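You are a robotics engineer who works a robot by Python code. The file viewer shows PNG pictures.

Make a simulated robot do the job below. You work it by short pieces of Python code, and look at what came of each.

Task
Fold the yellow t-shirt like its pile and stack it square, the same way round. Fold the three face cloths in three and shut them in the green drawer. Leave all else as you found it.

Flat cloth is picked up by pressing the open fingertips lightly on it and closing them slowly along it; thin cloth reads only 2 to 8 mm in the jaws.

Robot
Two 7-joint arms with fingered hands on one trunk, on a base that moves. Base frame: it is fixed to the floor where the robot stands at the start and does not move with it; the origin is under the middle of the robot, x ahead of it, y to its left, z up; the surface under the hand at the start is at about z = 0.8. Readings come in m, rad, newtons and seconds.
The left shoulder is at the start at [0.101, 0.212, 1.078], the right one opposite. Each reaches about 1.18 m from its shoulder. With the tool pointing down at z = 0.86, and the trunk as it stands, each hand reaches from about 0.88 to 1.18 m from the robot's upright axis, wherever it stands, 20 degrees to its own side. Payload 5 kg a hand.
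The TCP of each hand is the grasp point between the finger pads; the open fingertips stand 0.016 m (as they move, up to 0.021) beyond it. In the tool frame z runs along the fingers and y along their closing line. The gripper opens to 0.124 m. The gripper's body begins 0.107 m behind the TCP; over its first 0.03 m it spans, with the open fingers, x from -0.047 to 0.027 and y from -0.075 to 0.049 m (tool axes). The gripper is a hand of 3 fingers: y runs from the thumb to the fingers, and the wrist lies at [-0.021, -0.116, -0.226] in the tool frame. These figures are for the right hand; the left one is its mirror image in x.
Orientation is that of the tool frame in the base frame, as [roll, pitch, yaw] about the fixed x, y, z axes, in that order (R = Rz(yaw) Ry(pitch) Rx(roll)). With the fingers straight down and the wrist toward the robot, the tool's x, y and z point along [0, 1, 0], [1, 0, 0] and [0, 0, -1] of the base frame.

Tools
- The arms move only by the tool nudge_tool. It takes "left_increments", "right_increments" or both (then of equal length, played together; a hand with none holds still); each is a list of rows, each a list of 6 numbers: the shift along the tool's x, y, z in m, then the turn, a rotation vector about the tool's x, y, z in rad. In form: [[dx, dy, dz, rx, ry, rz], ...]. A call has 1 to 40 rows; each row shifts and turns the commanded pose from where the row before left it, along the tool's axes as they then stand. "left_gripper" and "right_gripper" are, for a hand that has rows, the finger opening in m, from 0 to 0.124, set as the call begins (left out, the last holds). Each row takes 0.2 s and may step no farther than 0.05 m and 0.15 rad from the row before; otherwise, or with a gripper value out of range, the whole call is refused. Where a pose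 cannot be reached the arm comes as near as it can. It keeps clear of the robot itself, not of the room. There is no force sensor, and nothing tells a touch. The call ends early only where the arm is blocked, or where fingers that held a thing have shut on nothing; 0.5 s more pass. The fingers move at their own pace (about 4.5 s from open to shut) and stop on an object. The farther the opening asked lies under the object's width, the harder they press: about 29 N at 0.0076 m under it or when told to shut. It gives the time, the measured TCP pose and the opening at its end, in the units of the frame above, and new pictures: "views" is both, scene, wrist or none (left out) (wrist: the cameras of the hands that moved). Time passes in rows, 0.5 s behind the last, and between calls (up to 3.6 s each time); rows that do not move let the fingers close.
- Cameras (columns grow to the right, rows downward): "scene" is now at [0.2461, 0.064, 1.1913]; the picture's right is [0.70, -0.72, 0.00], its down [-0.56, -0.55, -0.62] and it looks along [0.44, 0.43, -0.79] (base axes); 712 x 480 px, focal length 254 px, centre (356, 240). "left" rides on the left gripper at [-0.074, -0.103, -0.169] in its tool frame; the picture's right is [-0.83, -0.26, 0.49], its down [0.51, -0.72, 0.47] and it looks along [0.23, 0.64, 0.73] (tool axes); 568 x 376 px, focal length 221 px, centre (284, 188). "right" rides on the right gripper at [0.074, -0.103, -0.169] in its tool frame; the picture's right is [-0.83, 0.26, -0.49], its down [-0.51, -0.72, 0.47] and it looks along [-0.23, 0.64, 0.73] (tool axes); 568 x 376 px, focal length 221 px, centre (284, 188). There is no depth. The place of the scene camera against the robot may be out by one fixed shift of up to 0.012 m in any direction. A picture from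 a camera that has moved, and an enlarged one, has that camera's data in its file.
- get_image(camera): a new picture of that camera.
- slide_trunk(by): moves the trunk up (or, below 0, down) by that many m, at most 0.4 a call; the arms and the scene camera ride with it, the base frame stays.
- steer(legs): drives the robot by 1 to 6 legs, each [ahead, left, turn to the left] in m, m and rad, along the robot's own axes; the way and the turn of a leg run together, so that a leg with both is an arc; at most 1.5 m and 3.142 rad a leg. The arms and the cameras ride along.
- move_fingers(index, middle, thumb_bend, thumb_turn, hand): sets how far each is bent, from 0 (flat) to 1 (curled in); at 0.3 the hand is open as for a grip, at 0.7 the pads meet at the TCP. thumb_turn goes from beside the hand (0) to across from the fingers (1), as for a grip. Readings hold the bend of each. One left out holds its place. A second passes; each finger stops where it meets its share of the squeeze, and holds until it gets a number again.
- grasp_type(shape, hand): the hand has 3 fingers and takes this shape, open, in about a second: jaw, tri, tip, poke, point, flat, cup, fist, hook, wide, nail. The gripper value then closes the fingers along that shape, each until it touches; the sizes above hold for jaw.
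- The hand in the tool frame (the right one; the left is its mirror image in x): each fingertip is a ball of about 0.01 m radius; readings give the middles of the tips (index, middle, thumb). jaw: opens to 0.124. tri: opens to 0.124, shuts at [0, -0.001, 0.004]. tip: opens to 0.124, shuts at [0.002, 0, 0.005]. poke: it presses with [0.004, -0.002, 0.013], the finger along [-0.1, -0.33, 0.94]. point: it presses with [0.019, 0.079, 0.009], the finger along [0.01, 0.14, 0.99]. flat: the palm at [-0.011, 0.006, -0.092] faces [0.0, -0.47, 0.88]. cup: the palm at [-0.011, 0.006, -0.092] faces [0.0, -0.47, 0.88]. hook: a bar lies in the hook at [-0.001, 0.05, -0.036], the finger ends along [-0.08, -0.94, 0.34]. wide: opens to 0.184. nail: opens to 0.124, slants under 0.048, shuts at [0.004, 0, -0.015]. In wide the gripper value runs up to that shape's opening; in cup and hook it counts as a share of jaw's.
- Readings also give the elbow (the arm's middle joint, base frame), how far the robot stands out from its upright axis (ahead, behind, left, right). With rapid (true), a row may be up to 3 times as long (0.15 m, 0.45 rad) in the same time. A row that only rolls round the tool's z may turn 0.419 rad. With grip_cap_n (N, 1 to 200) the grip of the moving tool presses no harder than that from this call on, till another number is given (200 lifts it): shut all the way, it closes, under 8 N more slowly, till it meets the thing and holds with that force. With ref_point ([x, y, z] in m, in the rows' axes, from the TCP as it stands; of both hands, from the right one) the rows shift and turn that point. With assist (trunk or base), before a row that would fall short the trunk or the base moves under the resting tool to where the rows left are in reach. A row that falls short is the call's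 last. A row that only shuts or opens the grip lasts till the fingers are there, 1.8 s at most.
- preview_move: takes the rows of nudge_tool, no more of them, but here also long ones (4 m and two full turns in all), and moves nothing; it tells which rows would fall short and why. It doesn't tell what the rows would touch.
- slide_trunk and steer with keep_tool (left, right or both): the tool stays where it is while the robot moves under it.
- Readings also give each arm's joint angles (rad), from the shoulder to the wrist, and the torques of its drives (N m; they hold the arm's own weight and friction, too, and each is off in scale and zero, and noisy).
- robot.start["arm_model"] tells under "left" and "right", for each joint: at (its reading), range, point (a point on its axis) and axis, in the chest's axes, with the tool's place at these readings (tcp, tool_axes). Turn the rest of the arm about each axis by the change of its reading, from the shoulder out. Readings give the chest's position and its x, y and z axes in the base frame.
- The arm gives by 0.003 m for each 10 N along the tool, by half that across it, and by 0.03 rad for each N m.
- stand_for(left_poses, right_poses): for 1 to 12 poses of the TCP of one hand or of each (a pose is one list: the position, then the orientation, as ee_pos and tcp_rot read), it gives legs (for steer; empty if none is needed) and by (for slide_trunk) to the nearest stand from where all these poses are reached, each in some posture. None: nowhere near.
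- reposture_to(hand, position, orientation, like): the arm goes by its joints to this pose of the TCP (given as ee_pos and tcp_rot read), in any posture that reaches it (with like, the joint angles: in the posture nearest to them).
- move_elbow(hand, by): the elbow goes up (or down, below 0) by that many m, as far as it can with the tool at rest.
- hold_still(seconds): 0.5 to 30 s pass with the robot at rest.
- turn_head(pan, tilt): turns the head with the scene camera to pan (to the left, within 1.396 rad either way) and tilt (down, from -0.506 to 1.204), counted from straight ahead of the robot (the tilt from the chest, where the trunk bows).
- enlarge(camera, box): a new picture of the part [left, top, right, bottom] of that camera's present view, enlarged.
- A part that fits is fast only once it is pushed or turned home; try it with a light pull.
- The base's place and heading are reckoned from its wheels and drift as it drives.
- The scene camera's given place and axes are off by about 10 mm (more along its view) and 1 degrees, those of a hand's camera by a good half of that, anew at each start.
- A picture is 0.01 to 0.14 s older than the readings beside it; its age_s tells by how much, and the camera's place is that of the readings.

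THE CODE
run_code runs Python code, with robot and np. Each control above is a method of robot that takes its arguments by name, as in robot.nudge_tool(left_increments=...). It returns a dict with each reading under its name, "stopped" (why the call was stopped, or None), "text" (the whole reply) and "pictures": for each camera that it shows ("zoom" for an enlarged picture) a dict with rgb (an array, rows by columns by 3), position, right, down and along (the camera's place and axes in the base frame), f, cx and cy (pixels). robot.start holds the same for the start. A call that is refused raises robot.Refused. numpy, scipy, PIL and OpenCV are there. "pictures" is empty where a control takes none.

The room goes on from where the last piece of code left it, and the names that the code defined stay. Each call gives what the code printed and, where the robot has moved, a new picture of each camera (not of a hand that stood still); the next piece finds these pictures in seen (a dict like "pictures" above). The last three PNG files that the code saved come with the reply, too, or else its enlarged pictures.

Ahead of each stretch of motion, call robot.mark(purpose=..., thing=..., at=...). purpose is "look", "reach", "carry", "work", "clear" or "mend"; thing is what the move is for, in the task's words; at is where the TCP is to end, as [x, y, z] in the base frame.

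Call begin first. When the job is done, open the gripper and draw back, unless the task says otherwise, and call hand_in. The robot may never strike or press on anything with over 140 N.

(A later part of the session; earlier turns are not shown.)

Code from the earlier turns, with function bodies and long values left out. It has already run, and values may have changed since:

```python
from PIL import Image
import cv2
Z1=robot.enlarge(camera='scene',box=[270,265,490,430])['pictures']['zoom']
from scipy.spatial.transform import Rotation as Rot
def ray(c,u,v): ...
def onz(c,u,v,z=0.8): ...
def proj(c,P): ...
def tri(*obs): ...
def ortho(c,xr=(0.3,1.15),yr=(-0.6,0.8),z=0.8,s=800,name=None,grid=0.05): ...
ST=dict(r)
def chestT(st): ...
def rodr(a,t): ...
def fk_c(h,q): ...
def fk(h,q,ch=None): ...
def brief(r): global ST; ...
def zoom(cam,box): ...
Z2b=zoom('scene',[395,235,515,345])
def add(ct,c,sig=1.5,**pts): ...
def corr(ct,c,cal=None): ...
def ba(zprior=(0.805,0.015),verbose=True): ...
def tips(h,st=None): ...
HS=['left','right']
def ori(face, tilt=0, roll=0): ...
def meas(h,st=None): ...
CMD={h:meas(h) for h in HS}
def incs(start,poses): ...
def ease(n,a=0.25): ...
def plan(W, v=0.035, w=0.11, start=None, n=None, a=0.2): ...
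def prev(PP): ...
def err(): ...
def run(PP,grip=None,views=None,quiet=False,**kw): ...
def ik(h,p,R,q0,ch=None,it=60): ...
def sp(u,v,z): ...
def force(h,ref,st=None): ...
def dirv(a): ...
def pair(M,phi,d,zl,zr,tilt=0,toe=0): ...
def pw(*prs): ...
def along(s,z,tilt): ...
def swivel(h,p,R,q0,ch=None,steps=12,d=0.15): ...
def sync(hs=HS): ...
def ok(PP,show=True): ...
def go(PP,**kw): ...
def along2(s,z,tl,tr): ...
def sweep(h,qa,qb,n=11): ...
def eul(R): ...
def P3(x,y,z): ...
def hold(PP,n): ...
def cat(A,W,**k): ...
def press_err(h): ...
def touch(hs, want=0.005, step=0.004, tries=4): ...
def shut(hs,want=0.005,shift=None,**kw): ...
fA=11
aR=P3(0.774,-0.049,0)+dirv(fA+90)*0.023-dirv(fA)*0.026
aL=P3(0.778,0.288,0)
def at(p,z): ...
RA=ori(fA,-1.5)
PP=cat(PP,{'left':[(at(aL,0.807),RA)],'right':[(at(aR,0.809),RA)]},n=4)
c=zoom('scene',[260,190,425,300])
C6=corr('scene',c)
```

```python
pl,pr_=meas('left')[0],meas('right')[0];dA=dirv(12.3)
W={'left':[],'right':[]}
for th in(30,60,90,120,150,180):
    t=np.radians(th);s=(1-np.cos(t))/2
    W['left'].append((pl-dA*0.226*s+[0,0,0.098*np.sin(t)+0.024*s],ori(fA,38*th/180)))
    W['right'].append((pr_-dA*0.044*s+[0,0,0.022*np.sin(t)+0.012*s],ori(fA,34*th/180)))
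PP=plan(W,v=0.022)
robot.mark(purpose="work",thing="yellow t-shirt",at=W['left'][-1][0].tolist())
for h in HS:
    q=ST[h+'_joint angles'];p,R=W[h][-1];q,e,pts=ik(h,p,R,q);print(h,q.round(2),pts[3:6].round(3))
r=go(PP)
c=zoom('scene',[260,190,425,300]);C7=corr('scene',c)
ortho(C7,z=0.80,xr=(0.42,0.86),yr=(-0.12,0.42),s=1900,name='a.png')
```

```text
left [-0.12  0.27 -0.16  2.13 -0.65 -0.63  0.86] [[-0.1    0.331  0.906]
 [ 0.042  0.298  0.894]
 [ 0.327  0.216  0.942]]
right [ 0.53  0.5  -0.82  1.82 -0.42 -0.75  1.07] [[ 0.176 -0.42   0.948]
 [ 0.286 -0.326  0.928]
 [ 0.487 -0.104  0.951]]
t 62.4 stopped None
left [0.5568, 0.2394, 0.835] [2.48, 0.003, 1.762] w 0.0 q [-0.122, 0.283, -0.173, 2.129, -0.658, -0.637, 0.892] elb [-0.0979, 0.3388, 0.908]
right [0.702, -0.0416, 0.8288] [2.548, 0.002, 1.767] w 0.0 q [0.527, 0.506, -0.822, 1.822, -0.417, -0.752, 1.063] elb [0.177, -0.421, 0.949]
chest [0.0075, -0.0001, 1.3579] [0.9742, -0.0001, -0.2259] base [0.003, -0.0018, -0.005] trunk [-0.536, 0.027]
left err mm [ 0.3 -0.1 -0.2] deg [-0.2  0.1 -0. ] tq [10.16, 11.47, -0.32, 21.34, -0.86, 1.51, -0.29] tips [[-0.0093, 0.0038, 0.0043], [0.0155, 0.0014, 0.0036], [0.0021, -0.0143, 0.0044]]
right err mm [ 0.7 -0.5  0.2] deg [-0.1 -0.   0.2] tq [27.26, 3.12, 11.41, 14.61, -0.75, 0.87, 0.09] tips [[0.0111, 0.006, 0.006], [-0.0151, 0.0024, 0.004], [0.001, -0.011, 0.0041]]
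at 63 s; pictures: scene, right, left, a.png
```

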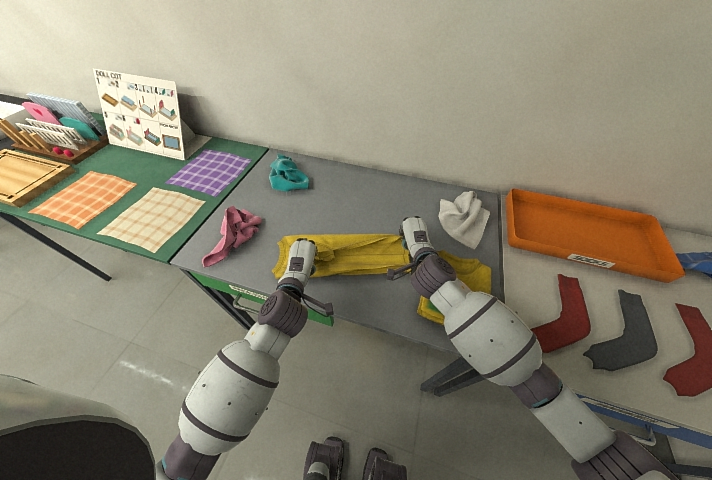

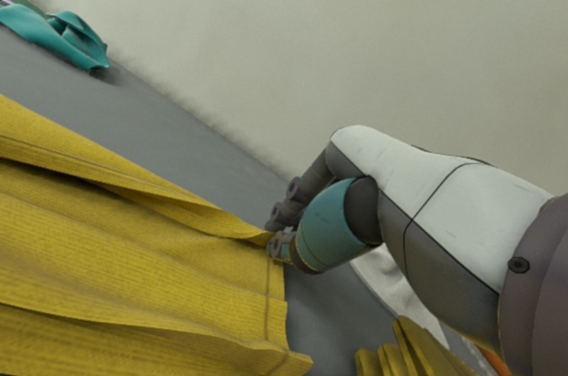

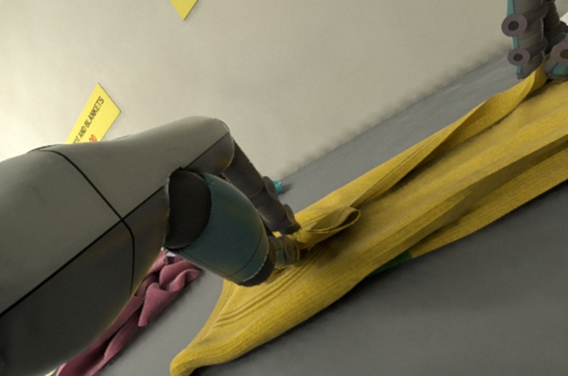

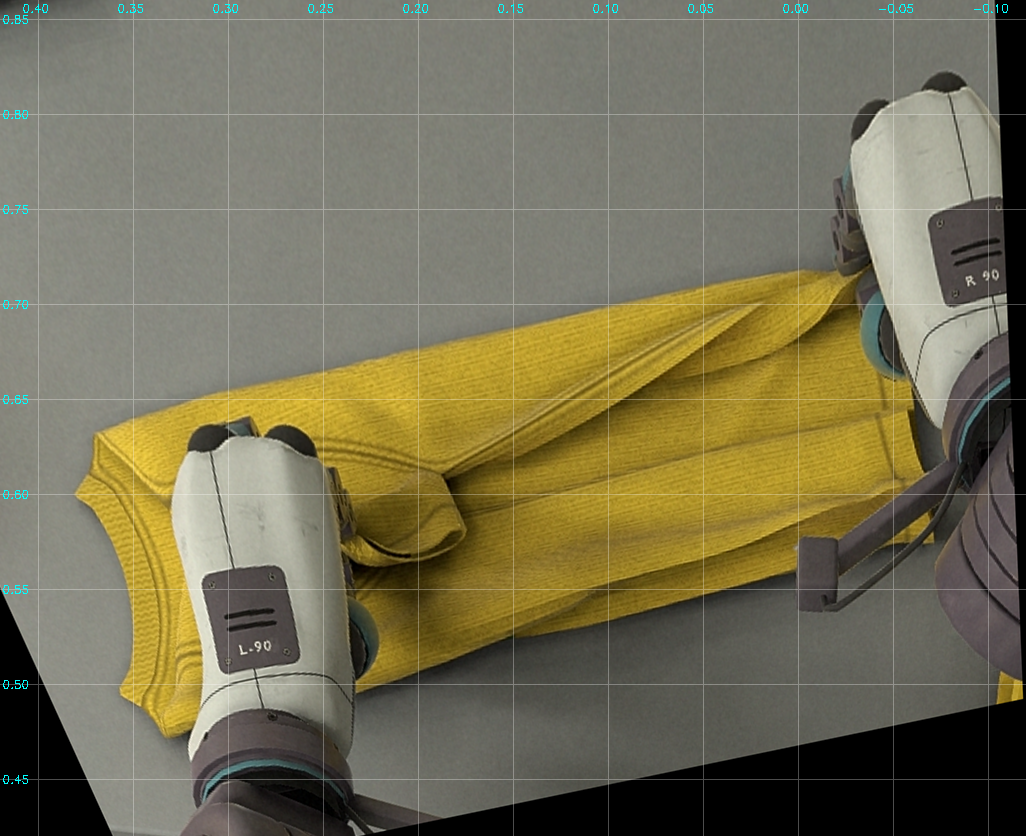

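```python
robot.mark(purpose="work",thing="yellow t-shirt",at=(CMD['left'][0]+dA*0.02).tolist())
PP=plan({'left':[(CMD['left'][0]+dA*0.022-[0,0,0.003],CMD['left'][1])],'right':[(CMD['right'][0]+dA*0.006,CMD['right'][1])]},n=3)
r=go(PP,quiet=True)
robot.mark(purpose="clear",thing="yellow t-shirt",at=[0.66,-0.04,0.92])
PP=plan({h:[(CMD[h][0]-dA*0.012+[0,0,0.013],CMD[h][1])] for h in HS},n=6,a=0.05)
PP=cat(PP,{'left':[(PP['left'][-1][0]-dA*0.012+[0,0,0.03],ori(fA,30)),(P3(0.60,0.25,0.96),ori(-20,5))],
           'right':[(PP['right'][-1][0]-dA*0.006+[0,0,0.03],ori(fA,26)),(P3(0.65,-0.06,0.93),ori(50,3))]},v=0.03)
r=go(PP,grip={'left':0.05,'right':0.05})
c=zoom('scene',[260,190,425,300]);C8=corr('scene',c)
ortho(C8,z=0.803,xr=(0.42,0.86),yr=(-0.12,0.42),s=1900,name='a.png')
```

```text
t 67.7 stopped None
left [0.6001, 0.2501, 0.9594] [3.054, 0.007, 1.226] w 0.0512 q [0.44, 0.806, -0.295, 2.154, 0.705, -1.248, 0.305] elb [0.1321, 0.5499, 1.03]
right [0.6504, -0.0603, 0.9303] [3.086, 0.007, 2.446] w 0.0516 q [1.089, 0.771, -1.112, 1.897, 0.993, -0.96, 0.134] elb [0.314, -0.5219, 1.129]
chest [0.0068, -0.0001, 1.3586] [0.9746, -0.0001, -0.2239] base [0.0029, -0.0018, -0.005] trunk [-0.536, 0.027]
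left err mm [ 0.1  0.1 -0.6] deg [-0.4  0.1  0.2] tq [32.0, 28.68, 6.8, 12.41, -0.27, 1.84, -0.31] tips [[-0.0082, 0.0342, 0.0051], [0.0153, 0.0356, 0.0043], [-0.0001, -0.0358, 0.0028]]
right err mm [ 0.4 -0.3  0.3] deg [-0.1 -0.4  0.1] tq [35.52, 6.57, 16.72, 6.75, -0.08, 1.34, 0.19] tips [[0.01, 0.0354, 0.0052], [-0.0159, 0.0347, 0.0044], [-0.0001, -0.036, 0.0032]]
at 68 s; pictures: scene, right, left, a.png
```

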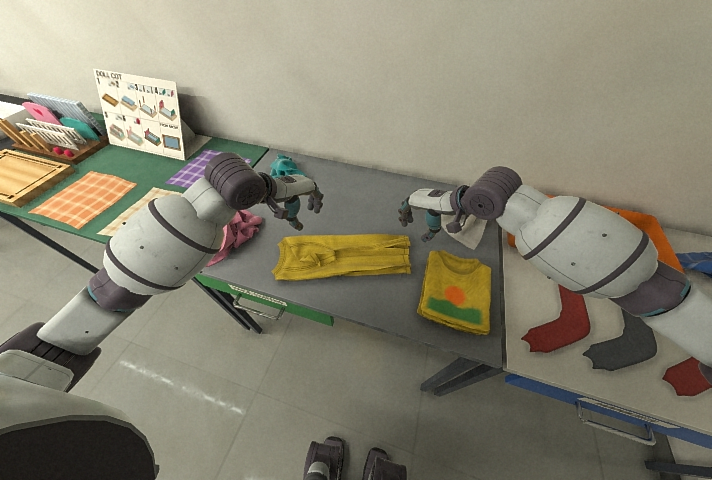

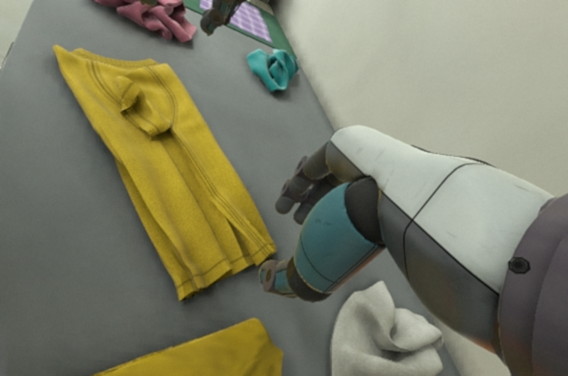

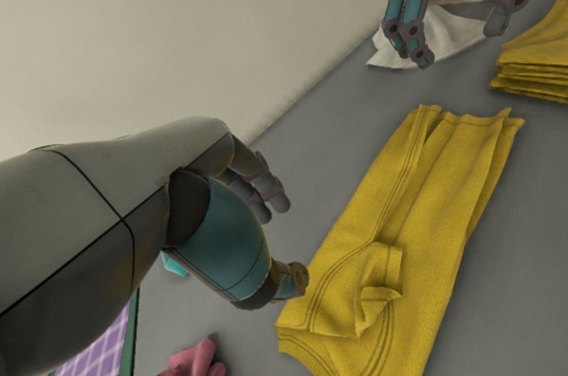

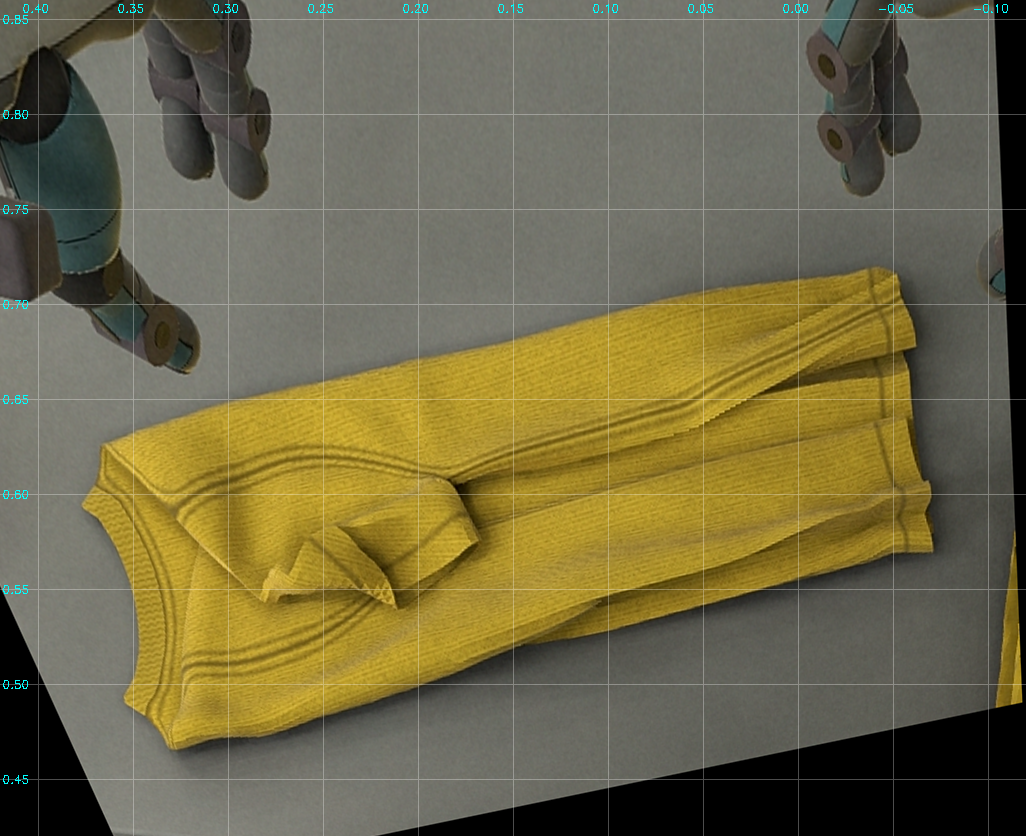

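```python
Us=dirv(103.2);Vs=dirv(13.2)
hL=P3(0.715,-0.053,0)-Vs*0.024+Us*0.027
hR=P3(0.570,-0.070,0)+Vs*0.020+Us*0.029+P3(-0.003,-0.005,0)
print(hL,hR,np.linalg.norm(hL-hR))
RL=ori(-77,-1.5);RR=ori(100,-1.0)
PP=plan({'left':[(P3(0.665,0.08,0.93),ori(-58,0)),(at(hL,0.875),RL),(at(hL,0.832),RL)],
         'right':[(P3(0.585,-0.05,0.91),ori(85,0)),(at(hR,0.872),RR),(at(hR,0.836),RR)]},v=0.033)
PP=cat(PP,{'left':[(at(hL,0.810),RL)],'right':[(at(hR,0.815),RR)]},n=4)
print(ok(PP))
def show(PP,idx=(-1,)):
    for h in PP:
        q=np.array(ST[h+'_joint angles'])
        for i,(p,R) in enumerate(PP[h]):
            q,e,pts=ik(h,p,R,q)
            if i in idx or i-len(PP[h]) in idx: print(h,i,q.round(2),round(e,4),'elb',pts[3].round(2),'wr',pts[5].round(2))
show(PP)
# the fold itself, previewed from the grasp
def arc(p0,d,L,H,dz,n=6):
    return [(p0+d*L*(1-np.cos(np.pi*k/n))/2+[0,0,H*np.sin(np.pi*k/n)+dz*(1-np.cos(np.pi*k/n))/2],k/n) for k in range(1,n+1)]
W={'left':[(p,ori(-77,30*s)) for p,s in arc(at(hL,0.815),Us,0.335,0.14,0.025)],'right':[(p,ori(100-10*s,-25*s)) for p,s in arc(at(hR,0.82),Us,0.335,0.14,0.025)]}
PF=cat(PP,W,v=0.028);print(ok(PF));show(PF)
```

```text
[ 0.68546863 -0.03219379  0.        ] [ 0.5798494  -0.04219919  0.        ] 0.10609208196702721
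['every row is in reach']
True
left 18 [ 0.89  0.34 -0.82  1.44  1.07 -1.21 -0.69] 0.0 elb [0.33 0.35 1.01] wr [0.68 0.08 1.04]
right 18 [ 1.09  0.67 -1.26  1.66  1.53 -1.06 -0.97] 0.0 elb [ 0.34 -0.48  1.11] wr [ 0.62 -0.15  1.04]
['every row is in reach']
True
left 40 [ 0.45  0.72 -0.21  1.46  1.89 -1.28 -1.45] 0.0 elb [0.14 0.52 1.01] wr [0.58 0.51 0.98]
right 40 [ 1.3  -0.03 -1.55  1.43  1.1  -1.33 -0.11] 0.0 elb [ 0.45 -0.16  1.13] wr [0.52 0.27 1.1 ]
at 68 s; pictures: scene
```

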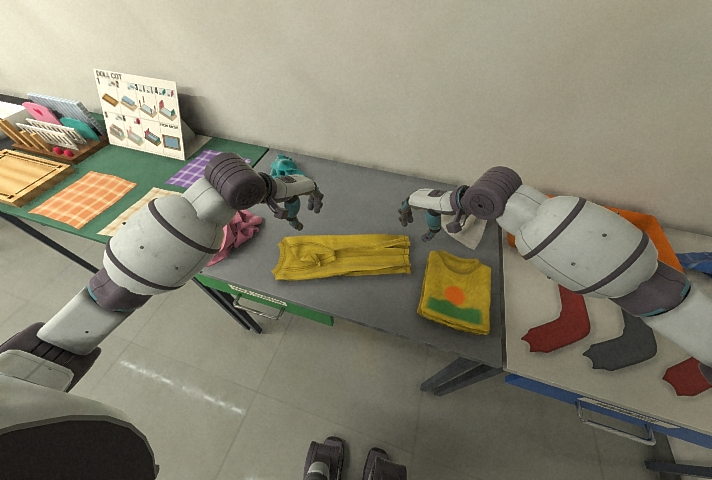

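```python
robot.mark(purpose="reach",thing="yellow t-shirt",at=at(hL,0.815).tolist())
r=go(PP)
touch(HS)
a=zoom('right',[220,150,400,320]);b=zoom('left',[180,150,400,320]);c=zoom('scene',[360,200,460,290])
```

```text
t 72.0 stopped None
left [0.6854, -0.0324, 0.8129] [-3.112, 0.002, 0.229] w 0.0514 q [0.894, 0.339, -0.815, 1.443, 1.066, -1.22, -0.682] elb [0.3311, 0.3458, 1.0071]
right [0.5807, -0.0417, 0.8172] [-3.131, 0.007, -2.963] w 0.0514 q [1.093, 0.672, -1.253, 1.663, 1.538, -1.063, -0.981] elb [0.3351, -0.4829, 1.105]
chest [0.0059, -0.0001, 1.358] [0.9745, -0.0001, -0.2245] base [0.003, -0.0018, -0.005] trunk [-0.536, 0.027]
left err mm [-0.1 -0.2  2.9] deg [0.2 0.2 0.1] tq [48.16, 3.41, 3.53, 12.04, 0.64, 0.79, -0.38] tips [[-0.0082, 0.0342, 0.0051], [0.0153, 0.0356, 0.0043], [-0.0001, -0.0358, 0.0028]]
right err mm [0.9 0.5 2.2] deg [ 0.5 -0.3  0.2] tq [30.81, 7.2, 11.08, 6.15, 0.33, -0.28, -0.05] tips [[0.0088, 0.0342, 0.0055], [-0.0162, 0.0334, 0.0042], [-0.0001, -0.036, 0.0032]]
{'left': (np.float64(0.0037), np.float64(0.8137)), 'right': (np.float64(0.0058), np.float64(0.8168))}
at 73 s; pictures: scene, right, left, 106_zoom.png, 107_zoom.png, 108_zoom.png
```

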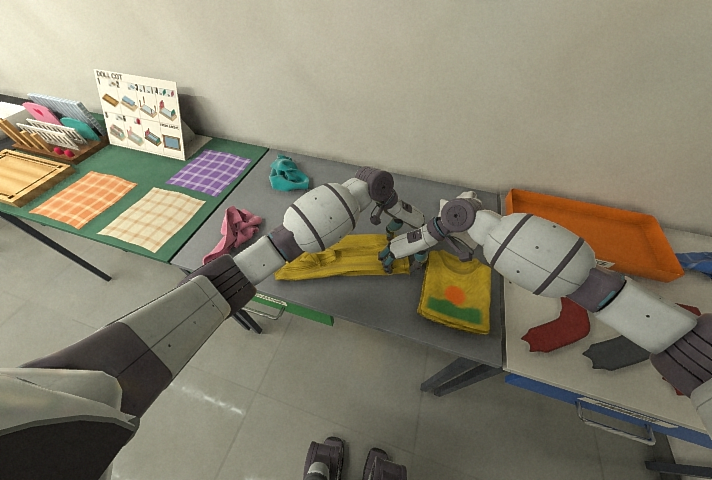

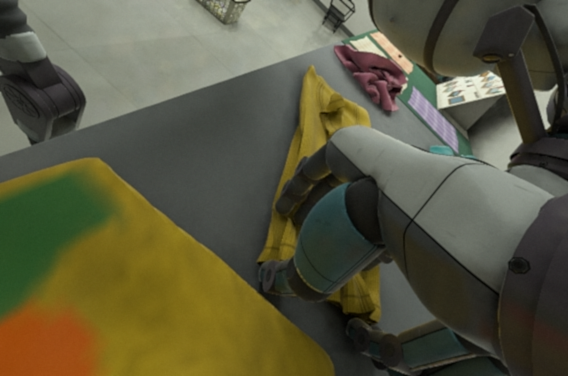

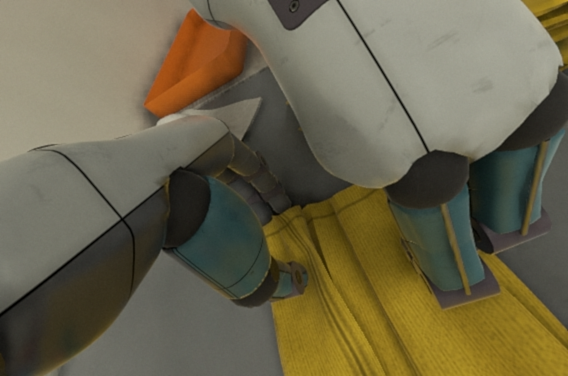

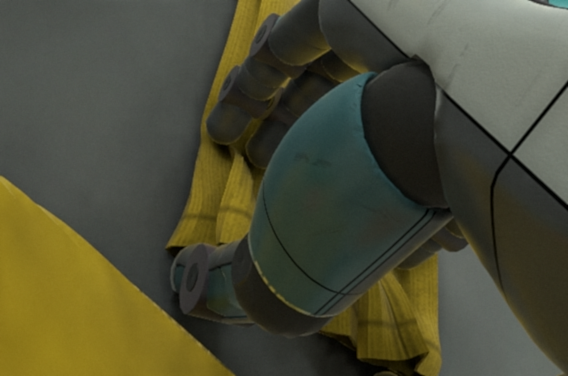

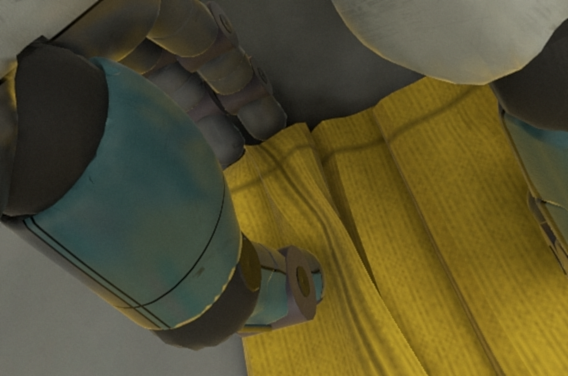

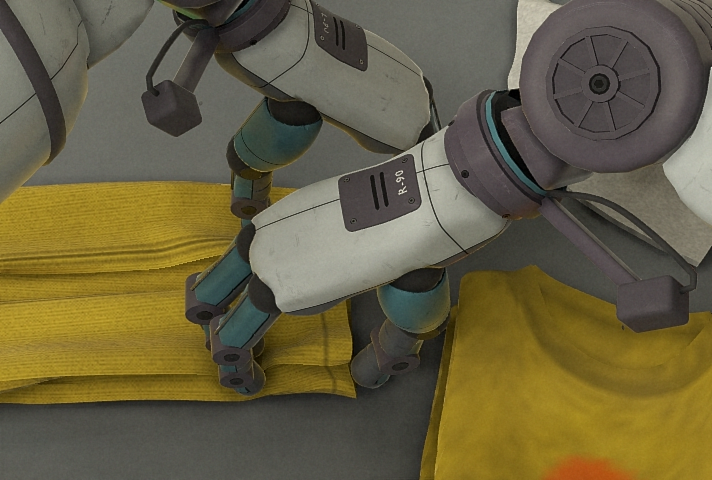

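```python
r=shut(HS)
a=zoom('right',[220,170,400,320]);b=zoom('left',[220,150,440,320]);c=zoom('scene',[260,190,450,300]);C9=corr('scene',c)
ortho(C9,z=0.803,xr=(0.42,0.86),yr=(-0.12,0.42),s=1900,name='a.png')
Image.fromarray(a['rgb']).save('b.png');Image.fromarray(b['rgb']).save('c.png')
```

```text
t 77.9 stopped None
left [0.6858, -0.0317, 0.8134] [-3.114, 0.0, 0.229] w 0.0 q [0.895, 0.339, -0.813, 1.443, 1.066, -1.218, -0.684] elb [0.3311, 0.3458, 1.0071]
right [0.5807, -0.0415, 0.8167] [-3.126, 0.007, -2.964] w 0.0 q [1.094, 0.668, -1.255, 1.663, 1.531, -1.065, -0.976] elb [0.3361, -0.4821, 1.1048]
chest [0.0054, 0.0003, 1.3577] [0.9744, -0.0001, -0.225] base [0.003, -0.0018, -0.005] trunk [-0.536, 0.027]
left err mm [0.3 0.5 4.7] deg [0.1 0.  0.1] tq [47.53, 3.5, 3.48, 11.68, 0.65, 0.92, -0.39] tips [[-0.0091, 0.0009, 0.0038], [0.0135, 0.0009, 0.0041], [-0.0004, -0.0188, 0.0031]]
right err mm [0.9 0.7 4.9] deg [ 0.2 -0.4  0.2] tq [30.39, 7.79, 10.26, 4.95, -0.24, -0.47, -0.17] tips [[0.0075, 0.0072, 0.0046], [-0.0165, 0.0096, 0.004], [-0.0018, -0.0143, 0.0041]]
at 78 s; pictures: scene, right, left, a.png, b.png, c.png
```

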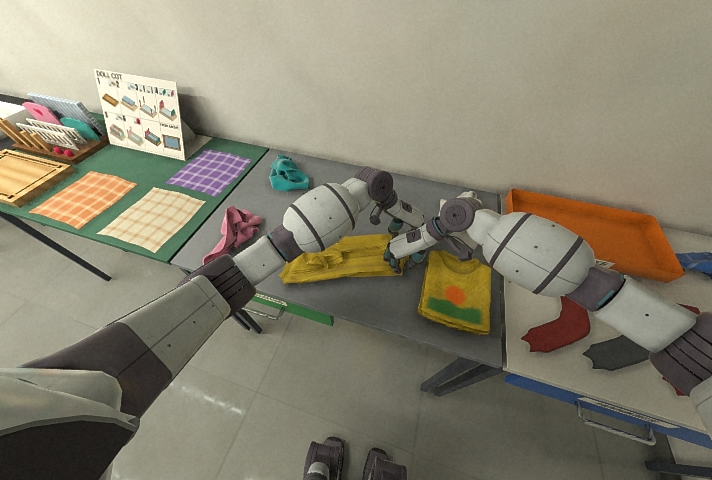

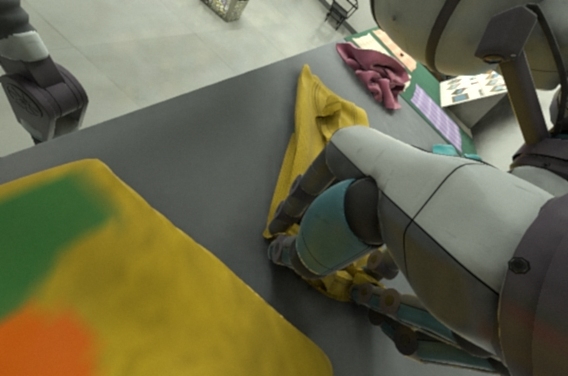

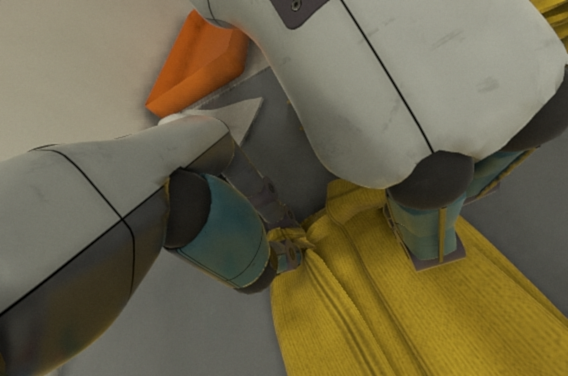

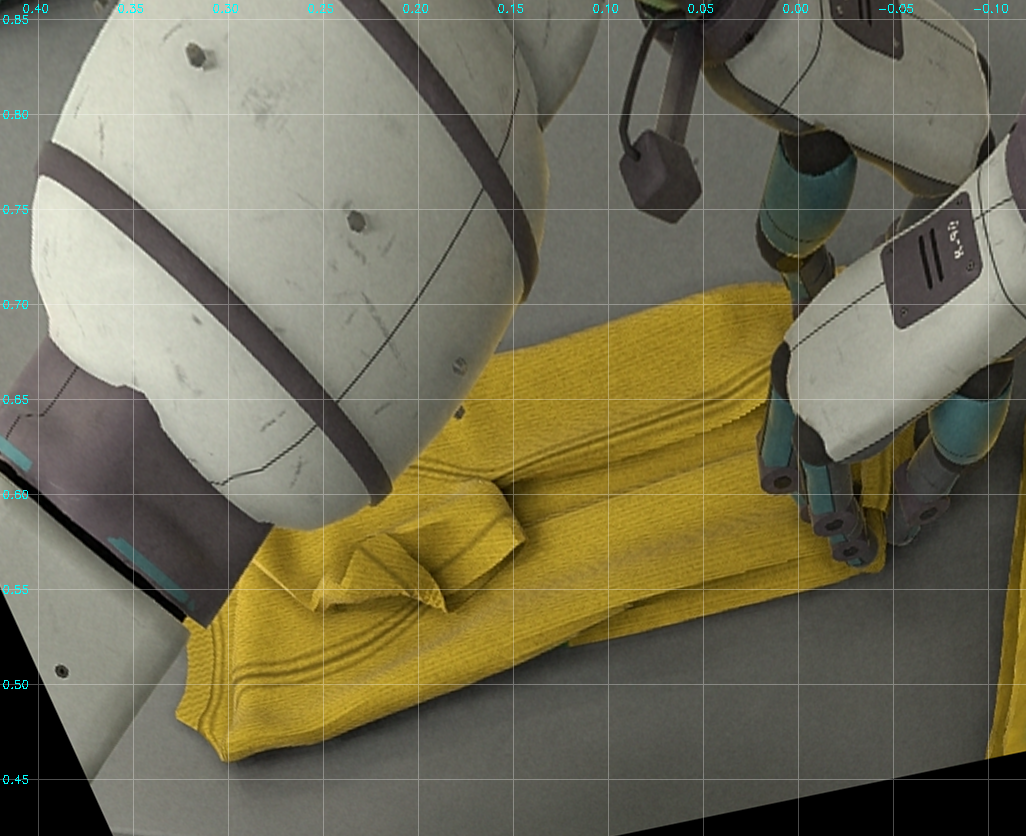

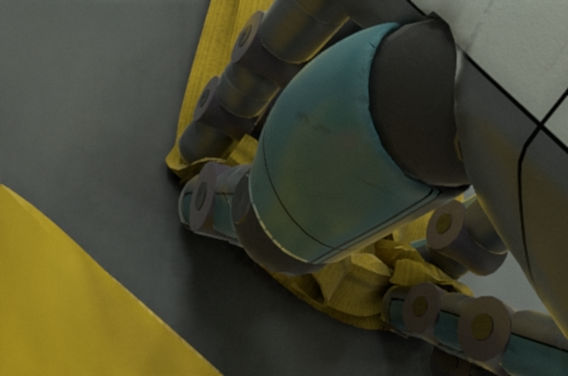

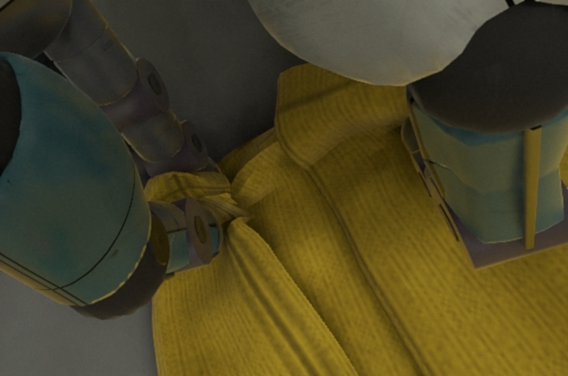

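```python
Us=dirv(104.4);Vs=dirv(14.4)
pl,pr_=meas('left')[0],meas('right')[0]
WF={'left':[(p,ori(-77,30*s)) for p,s in arc(pl,Us,0.329,0.135,0.030)],'right':[(p,ori(100-5*s,-25*s)) for p,s in arc(pr_,Us,0.329,0.135,0.028)]}
robot.mark(purpose="work",thing="yellow t-shirt",at=WF['left'][-1][0].tolist())
r=go(plan({h:WF[h][:2] for h in HS},v=0.025))
a=zoom('right',[160,130,420,370]);b=zoom('left',[220,150,480,370]);c=zoom('scene',[260,170,450,300])
```

```text
t 80.0 stopped None
left [0.666, 0.0481, 0.9383] [2.962, 0.002, 0.23] w 0.0 q [0.838, 0.531, -0.614, 1.705, 1.311, -1.255, -0.703] elb [0.2931, 0.436, 1.022]
right [0.5607, 0.0381, 0.9407] [-2.995, 0.0, -2.993] w 0.0 q [1.276, 0.559, -1.283, 1.836, 1.401, -1.244, -0.559] elb [0.399, -0.4359, 1.1498]
chest [0.0082, -0.0005, 1.3576] [0.9737, -0.0001, -0.2278] base [0.003, -0.0019, -0.005] trunk [-0.536, 0.027]
left err mm [0.7 0.1 0.5] deg [-0.3  0.   0.2] tq [51.28, 12.44, 6.93, 13.47, 1.53, 1.34, -0.28] tips [[-0.009, 0.0017, 0.0051], [0.0128, -0.0003, 0.004], [-0.0003, -0.0165, 0.0034]]
right err mm [ 0.5 -0.1  0.1] deg [-0.1 -0.   0.2] tq [40.84, 0.67, 18.26, 8.15, 0.64, 0.8, -0.02] tips [[0.0075, 0.0072, 0.0046], [-0.0165, 0.0096, 0.004], [-0.0018, -0.0143, 0.0041]]
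at 80 s; pictures: scene, right, left, 117_zoom.png, 118_zoom.png, 119_zoom.png
```

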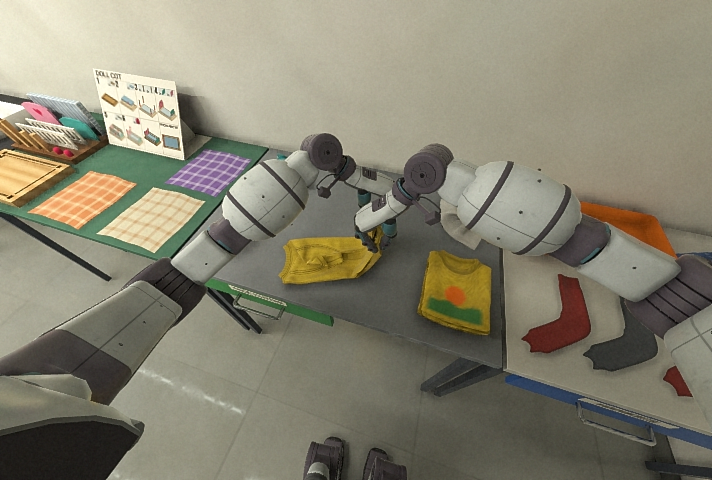

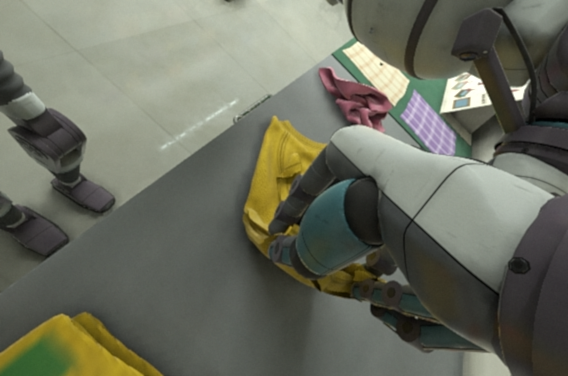

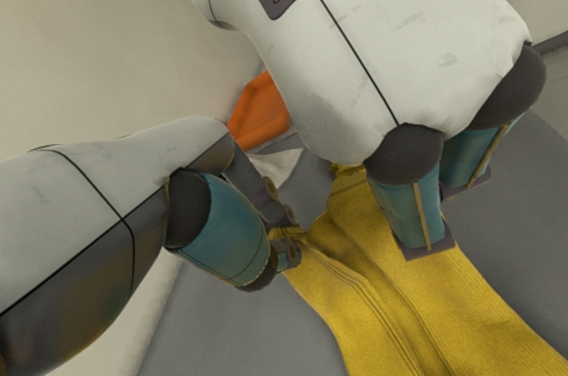

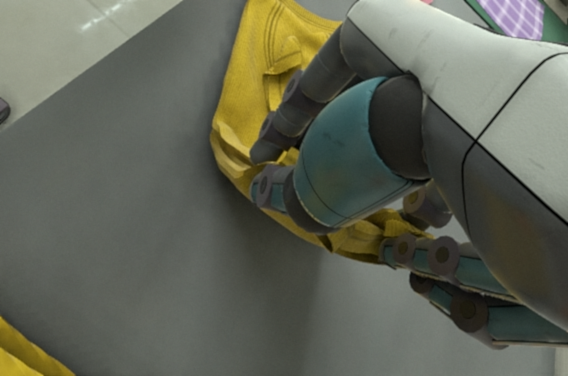

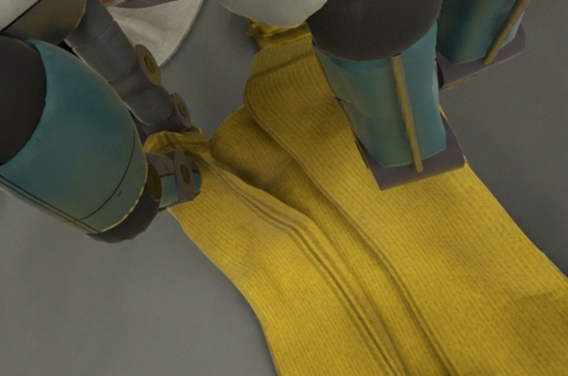

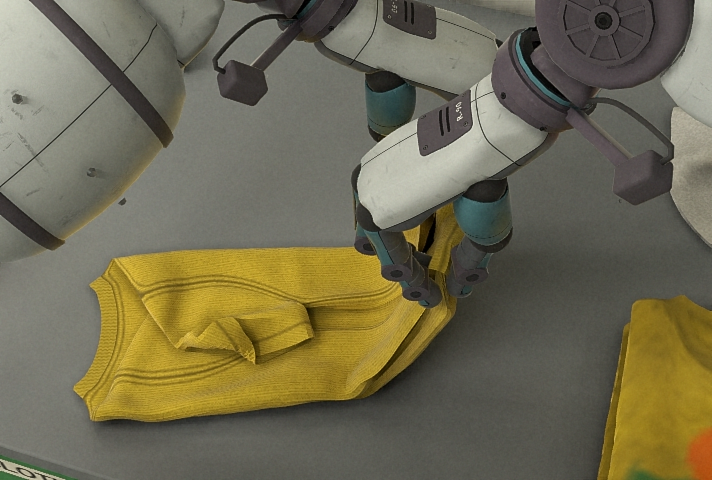

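```python
W={'left':[(p+Vs*0.011*min(1,(k+1)/2),R) for k,(p,R) in enumerate(WF['left'][2:])],'right':[(p-Vs*0.011*min(1,(k+1)/2),R) for k,(p,R) in enumerate(WF['right'][2:])]}
r=go(plan(W,v=0.025))
c=zoom('scene',[260,200,400,305]);C10=corr('scene',c)
ortho(C10,z=0.81,xr=(0.42,0.76),yr=(0.05,0.42),s=2200,name='a.png')
```

```text
t 84.4 stopped None
left [0.6142, 0.2895, 0.8428] [2.612, 0.003, 0.229] w 0.0 q [0.456, 0.702, -0.201, 1.463, 1.874, -1.292, -1.433] elb [0.145, 0.5149, 1.0]
right [0.4884, 0.2746, 0.8426] [-2.706, 0.002, -3.054] w 0.0 q [1.288, -0.01, -1.546, 1.484, 1.093, -1.349, -0.171] elb [0.4441, -0.171, 1.1198]
chest [0.0077, -0.0, 1.3579] [0.9739, -0.0001, -0.2268] base [0.003, -0.0018, -0.005] trunk [-0.536, 0.027]
left err mm [-0.4 -0.2 -0.6] deg [-0.4  0.1  0.1] tq [38.65, 35.49, 6.31, 14.8, 2.42, 1.14, -0.37] tips [[-0.009, 0.0017, 0.0051], [0.0122, 0.0001, 0.0049], [-0.0003, -0.0165, 0.0034]]
right err mm [ 0.2  0.2 -2.1] deg [ 0.1 -0.1  0. ] tq [38.0, -8.6, 15.27, 9.37, 0.86, 0.28, 0.07] tips [[0.0071, 0.0052, 0.0049], [-0.0165, 0.0096, 0.004], [-0.0018, -0.0143, 0.0041]]
at 85 s; pictures: scene, right, left, a.png
```

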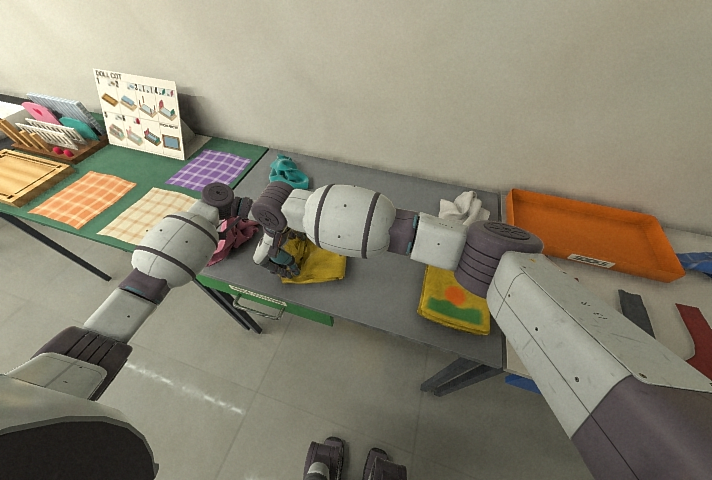

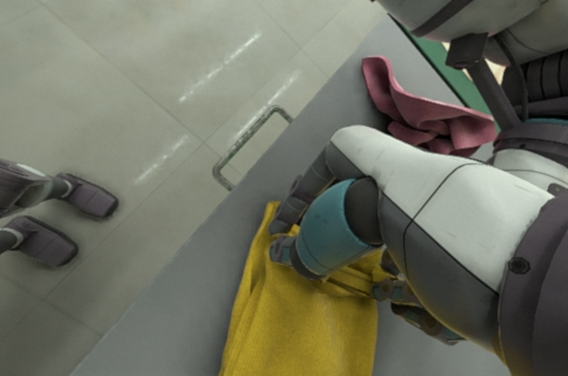

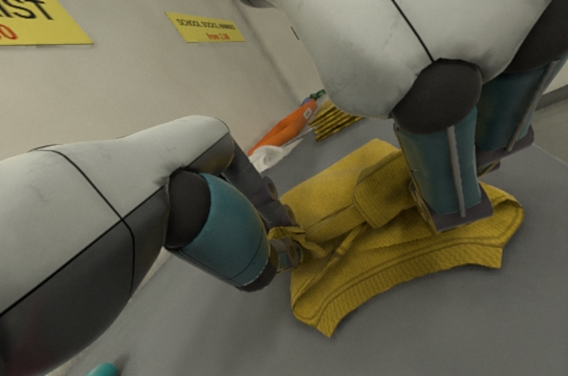

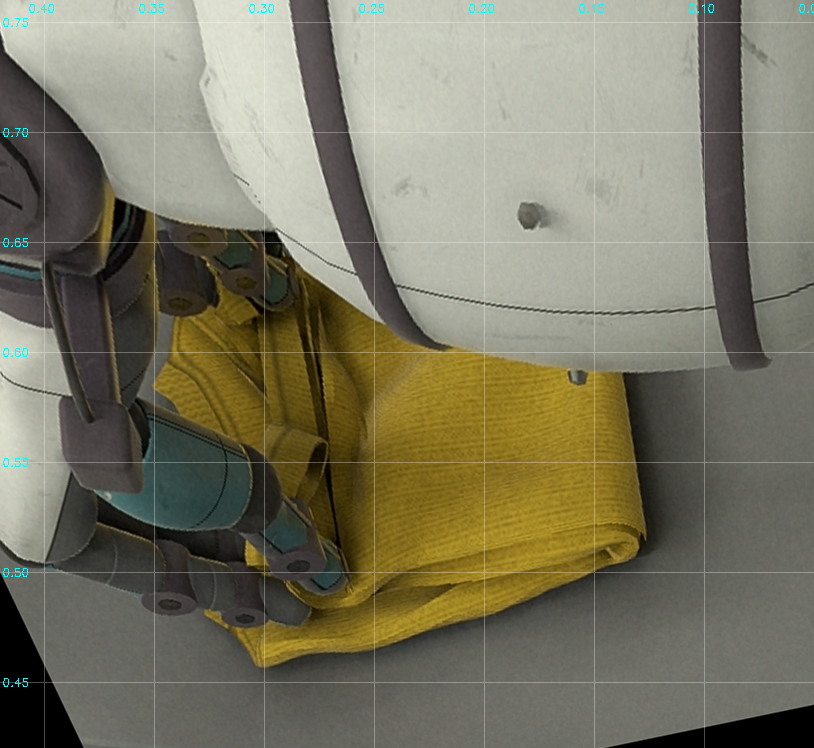

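```python
R0_=np.array([[0,1,0],[1,0,0],[0,0,-1.]]).T
def Rz(a): return Rot.from_euler('z',a,degrees=True).as_matrix()
def Ry(a): return Rot.from_euler('y',a,degrees=True).as_matrix()
def pair2(M,phi,d,tilt=0,toe=0,dz=0.003):
    M=np.array(M,float);u=dirv(phi+90)
    return (M+u*d/2,Rz(phi)@Ry(-tilt)@Rz(-toe)@R0_),(M-u*d/2+[0,0,dz],Rz(phi)@Ry(-tilt)@Rz(toe)@R0_)
a=corr('scene',Z1);b=corr('scene',Z2b)
for n,p,q in[('fl',(148,121),(246,72)),('fr',(392,63),(515,148)),('nl',(230,414),(209,324)),('nr',(545,302),(508,421)),('sun',(336,240),(357,265)),('cl',(195,87),(304,66)),('cr',(332,56),(452,104))]:
    X,e=tri((a,*p),(b,*q));print(n,X.round(4),e,onz(b,*q,0.85).round(4))
Mf=P3(0.589,0.153,0);dB=0.118;toe=24
PP=plan({h:[(CMD[h][0]+Us*0.008+[0,0,0.008],CMD[h][1])] for h in HS},n=5,a=0.05)
PP=cat(PP,{'left':[(PP['left'][-1][0]+Us*0.01+[0,0,0.035],ori(-77,24)),(P3(0.675,0.26,0.93),ori(-88,10)),(P3(0.675,0.20,0.92),ori(-96,2)),pair2(at(Mf,0.885),-75.6,dB,-5,toe)[0]],
           'right':[(PP['right'][-1][0]+Us*0.008+[0,0,0.035],ori(92,-20)),(P3(0.49,0.19,0.93),ori(45,-5)),(P3(0.51,0.14,0.92),ori(-15,-3)),pair2(at(Mf,0.885),-75.6,dB,-5,toe)[1]]},v=0.035,w=0.14)
print(len(PP['left']));ok(PP);show(PP)
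PA=PP
PC=cat({h:PP[h][-1:] for h in HS},pw(pair2(at(Mf,0.815),-75.6,dB,-5,toe),pair2(P3(0.58,0.17,0.95),-70,dB,0,toe),pair2(P3(0.60,0.10,1.08),-50,dB,0,toe),pair2(P3(0.66,-0.21,1.09),-6,dB,0,toe),pair2(P3(0.45,-0.19,0.88),-6,dB,28,toe)),v=0.045,w=0.14)
PT={h:PP[h]+PC[h] for h in HS};print(len(PT['left']));ok(PT);show(PT,idx=(len(PP['left'])+3,-1,-9))
```

```text
fl [ 0.6389 -0.1189  0.8426] [0.0008, 0.0008] [ 0.6331 -0.1165  0.85  ]
fr [ 0.5985 -0.2889  0.8622] [0.0, 0.0] [ 0.6071 -0.2949  0.85  ]
nl [ 0.4429 -0.1006  0.8477] [0.0001, 0.0001] [ 0.442  -0.1001  0.85  ]
nr [ 0.418  -0.2697  0.8526] [0.0007, 0.0007] [ 0.4183 -0.2705  0.85  ]
sun [ 0.492  -0.1843  0.8637] [0.0, 0.0] [ 0.4993 -0.1887  0.85  ]
cl [ 0.6397 -0.1545  0.8591] [0.0005, 0.0005] [ 0.6466 -0.1565  0.85  ]
cr [ 0.6254 -0.253   0.8612] [0.0018, 0.0018] [ 0.6348 -0.2563  0.85  ]
30
['every row is in reach']
left 29 [ 0.91  0.61 -0.69  1.56  1.39 -1.56 -1.12] 0.0 elb [0.3  0.47 1.06] wr [0.69 0.26 1.12]
right 29 [ 1.37  0.14 -1.65  1.79  0.78 -1.99  2.52] 0.0002 elb [ 0.46 -0.25  1.15] wr [0.45 0.2  1.12]
66
['every row is in reach']
left 33 [ 0.89  0.6  -0.71  1.51  1.37 -1.52 -1.17] 0.0 elb [0.3  0.46 1.05] wr [0.69 0.26 1.08]
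left 57 [ 0.99  0.27 -1.    2.05  0.27 -1.52  0.64] 0.0 elb [0.36 0.31 1.03] wr [ 0.47 -0.07  1.23]
left 65 [ 0.61  0.44 -1.31  2.21 -0.46 -1.28  0.86] 0.0 elb [0.2  0.38 0.94] wr [ 0.27 -0.05  1.03]
right 33 [ 1.34  0.14 -1.69  1.75  0.74 -1.94  2.52] 0.0 elb [ 0.46 -0.24  1.14] wr [0.45 0.2  1.09]
right 57 [ 1.74  1.29 -1.81  2.27  0.58 -0.85  1.04] 0.0 elb [ 0.19 -0.66  1.34] wr [ 0.45 -0.32  1.24]
right 65 [ 1.21  1.32 -1.98  2.42 -0.62 -1.05  1.64] 0.0001 elb [ 0.15 -0.67  1.26] wr [ 0.25 -0.29  1.04]
at 85 s; pictures: scene
```

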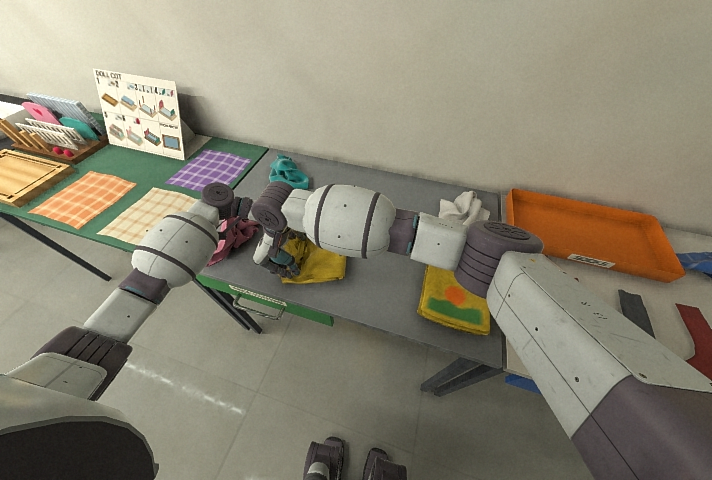

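```python
def pair3(M,phi,d,tilt=0,tl=20,tr=31,dz=0.003):
    return pair2(M,phi,d,tilt,tl,dz)[0],pair2(M,phi,d,tilt,tr,dz)[1]
PP=plan({h:[(CMD[h][0]+Us*0.008+[0,0,0.008],CMD[h][1])] for h in HS},n=5,a=0.05)
H=pair3(at(Mf,0.875),-75.6,dB,-4)
PP=cat(PP,{'left':[(PP['left'][-1][0]+Us*0.01+[0,0,0.035],ori(-77,24)),(P3(0.665,0.26,0.92),ori(-88,10)),(P3(0.665,0.20,0.905),ori(-94,2)),H[0]],
           'right':[(PP['right'][-1][0]+Us*0.008+[0,0,0.035],ori(92,-20)),(P3(0.49,0.19,0.92),ori(45,-5)),(P3(0.515,0.14,0.905),ori(-12,-3)),H[1]]},v=0.035,w=0.14)
robot.mark(purpose="reach",thing="yellow t-shirt",at=H[1][0].tolist())
r=go(PP,grip={'left':0.036,'right':0.036})
c=zoom('scene',[260,200,400,305]);C11=corr('scene',c)
ortho(C11,z=0.81,xr=(0.42,0.76),yr=(0.05,0.42),s=2200,name='a.png')
```

```text
t 90.9 stopped None
left [0.6469, 0.1676, 0.8743] [-3.08, 0.026, -0.094] w 0.0374 q [0.878, 0.613, -0.672, 1.564, 1.379, -1.51, -1.084] elb [0.294, 0.4691, 1.0479]
right [0.5322, 0.1376, 0.8769] [-3.089, -0.033, 0.798] w 0.0363 q [1.281, 0.162, -1.592, 1.813, 0.606, -2.004, 2.33] elb [0.4422, -0.2539, 1.116]
chest [0.0075, 0.0003, 1.3579] [0.974, -0.0001, -0.2268] base [0.0029, -0.0018, -0.005] trunk [-0.536, 0.027]
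left err mm [ 0.8 -0.1 -0.7] deg [-0.2  0.1  0.2] tq [51.41, 17.24, 7.34, 12.3, 1.88, 0.72, -0.38] tips [[-0.009, 0.0278, 0.0043], [0.0152, 0.0281, 0.0039], [-0.0006, -0.0286, 0.0028]]
right err mm [ 0.3 -0.7 -1.1] deg [-0.4 -0.2  0.4] tq [39.02, -5.23, 14.2, 7.16, -0.94, -0.77, -0.18] tips [[0.0093, 0.0269, 0.0055], [-0.0159, 0.0279, 0.0051], [0.0, -0.0287, 0.004]]
at 91 s; pictures: scene, right, left, a.png
```

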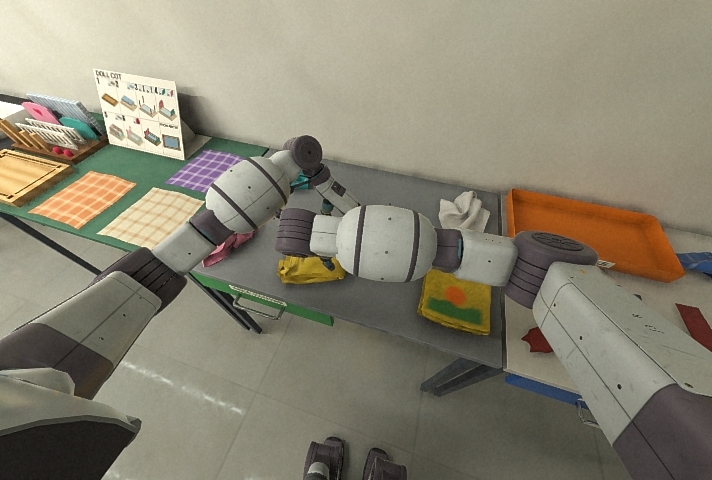

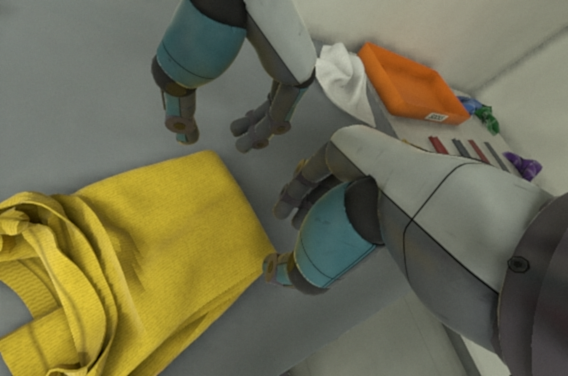

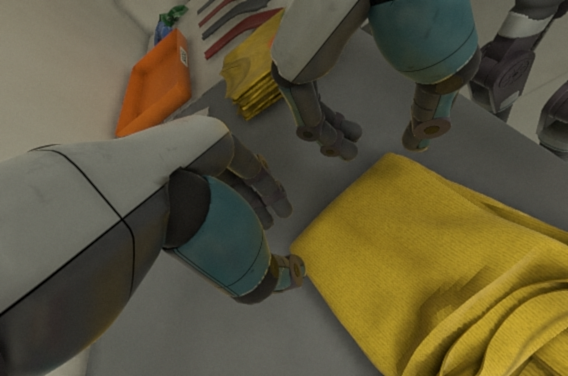

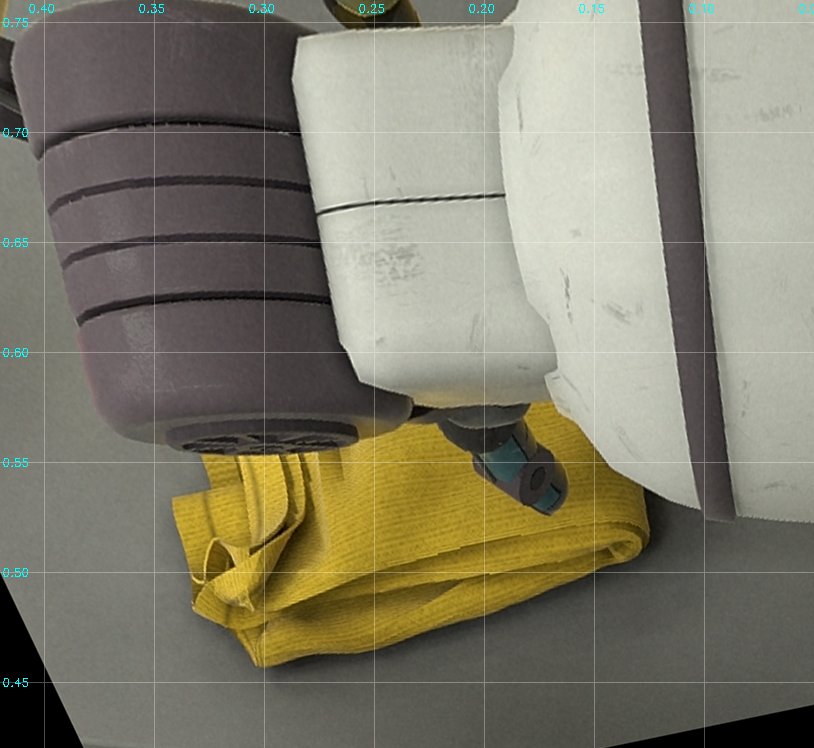

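```python
cl=corr('left',seen['left']);cr=corr('right',seen['right'])
print('far',tri((cr,214,152),(cl,291,246)));print('near',tri((cr,275,250),(cl,389,153)))
o1=ortho(cl,z=0.81,xr=(0.44,0.74),yr=(0.05,0.40),s=2200,grid=0.02);o2=ortho(cr,z=0.81,xr=(0.44,0.74),yr=(0.05,0.40),s=2200,grid=0.02)
for o,h in((o1,'left'),(o2,'right')):
    for t in np.vstack([tips('left'),tips('right')]): cv2.circle(o,(int((0.40-t[1])*2200),int((0.74-t[0])*2200)),22,(255,0,0),1)
    Image.fromarray(o).save(h+'.png')
a=zoom('right',[0,130,240,376]);Image.fromarray(a['rgb']).save('a.png')
```

```text
far (array([0.64859096, 0.16636385, 0.84861637]), [0.0001, 0.0001])
near (array([0.52380371, 0.14320193, 0.85447485]), [0.0003, 0.0003])
at 91 s; pictures: left.png, right.png, a.png
```

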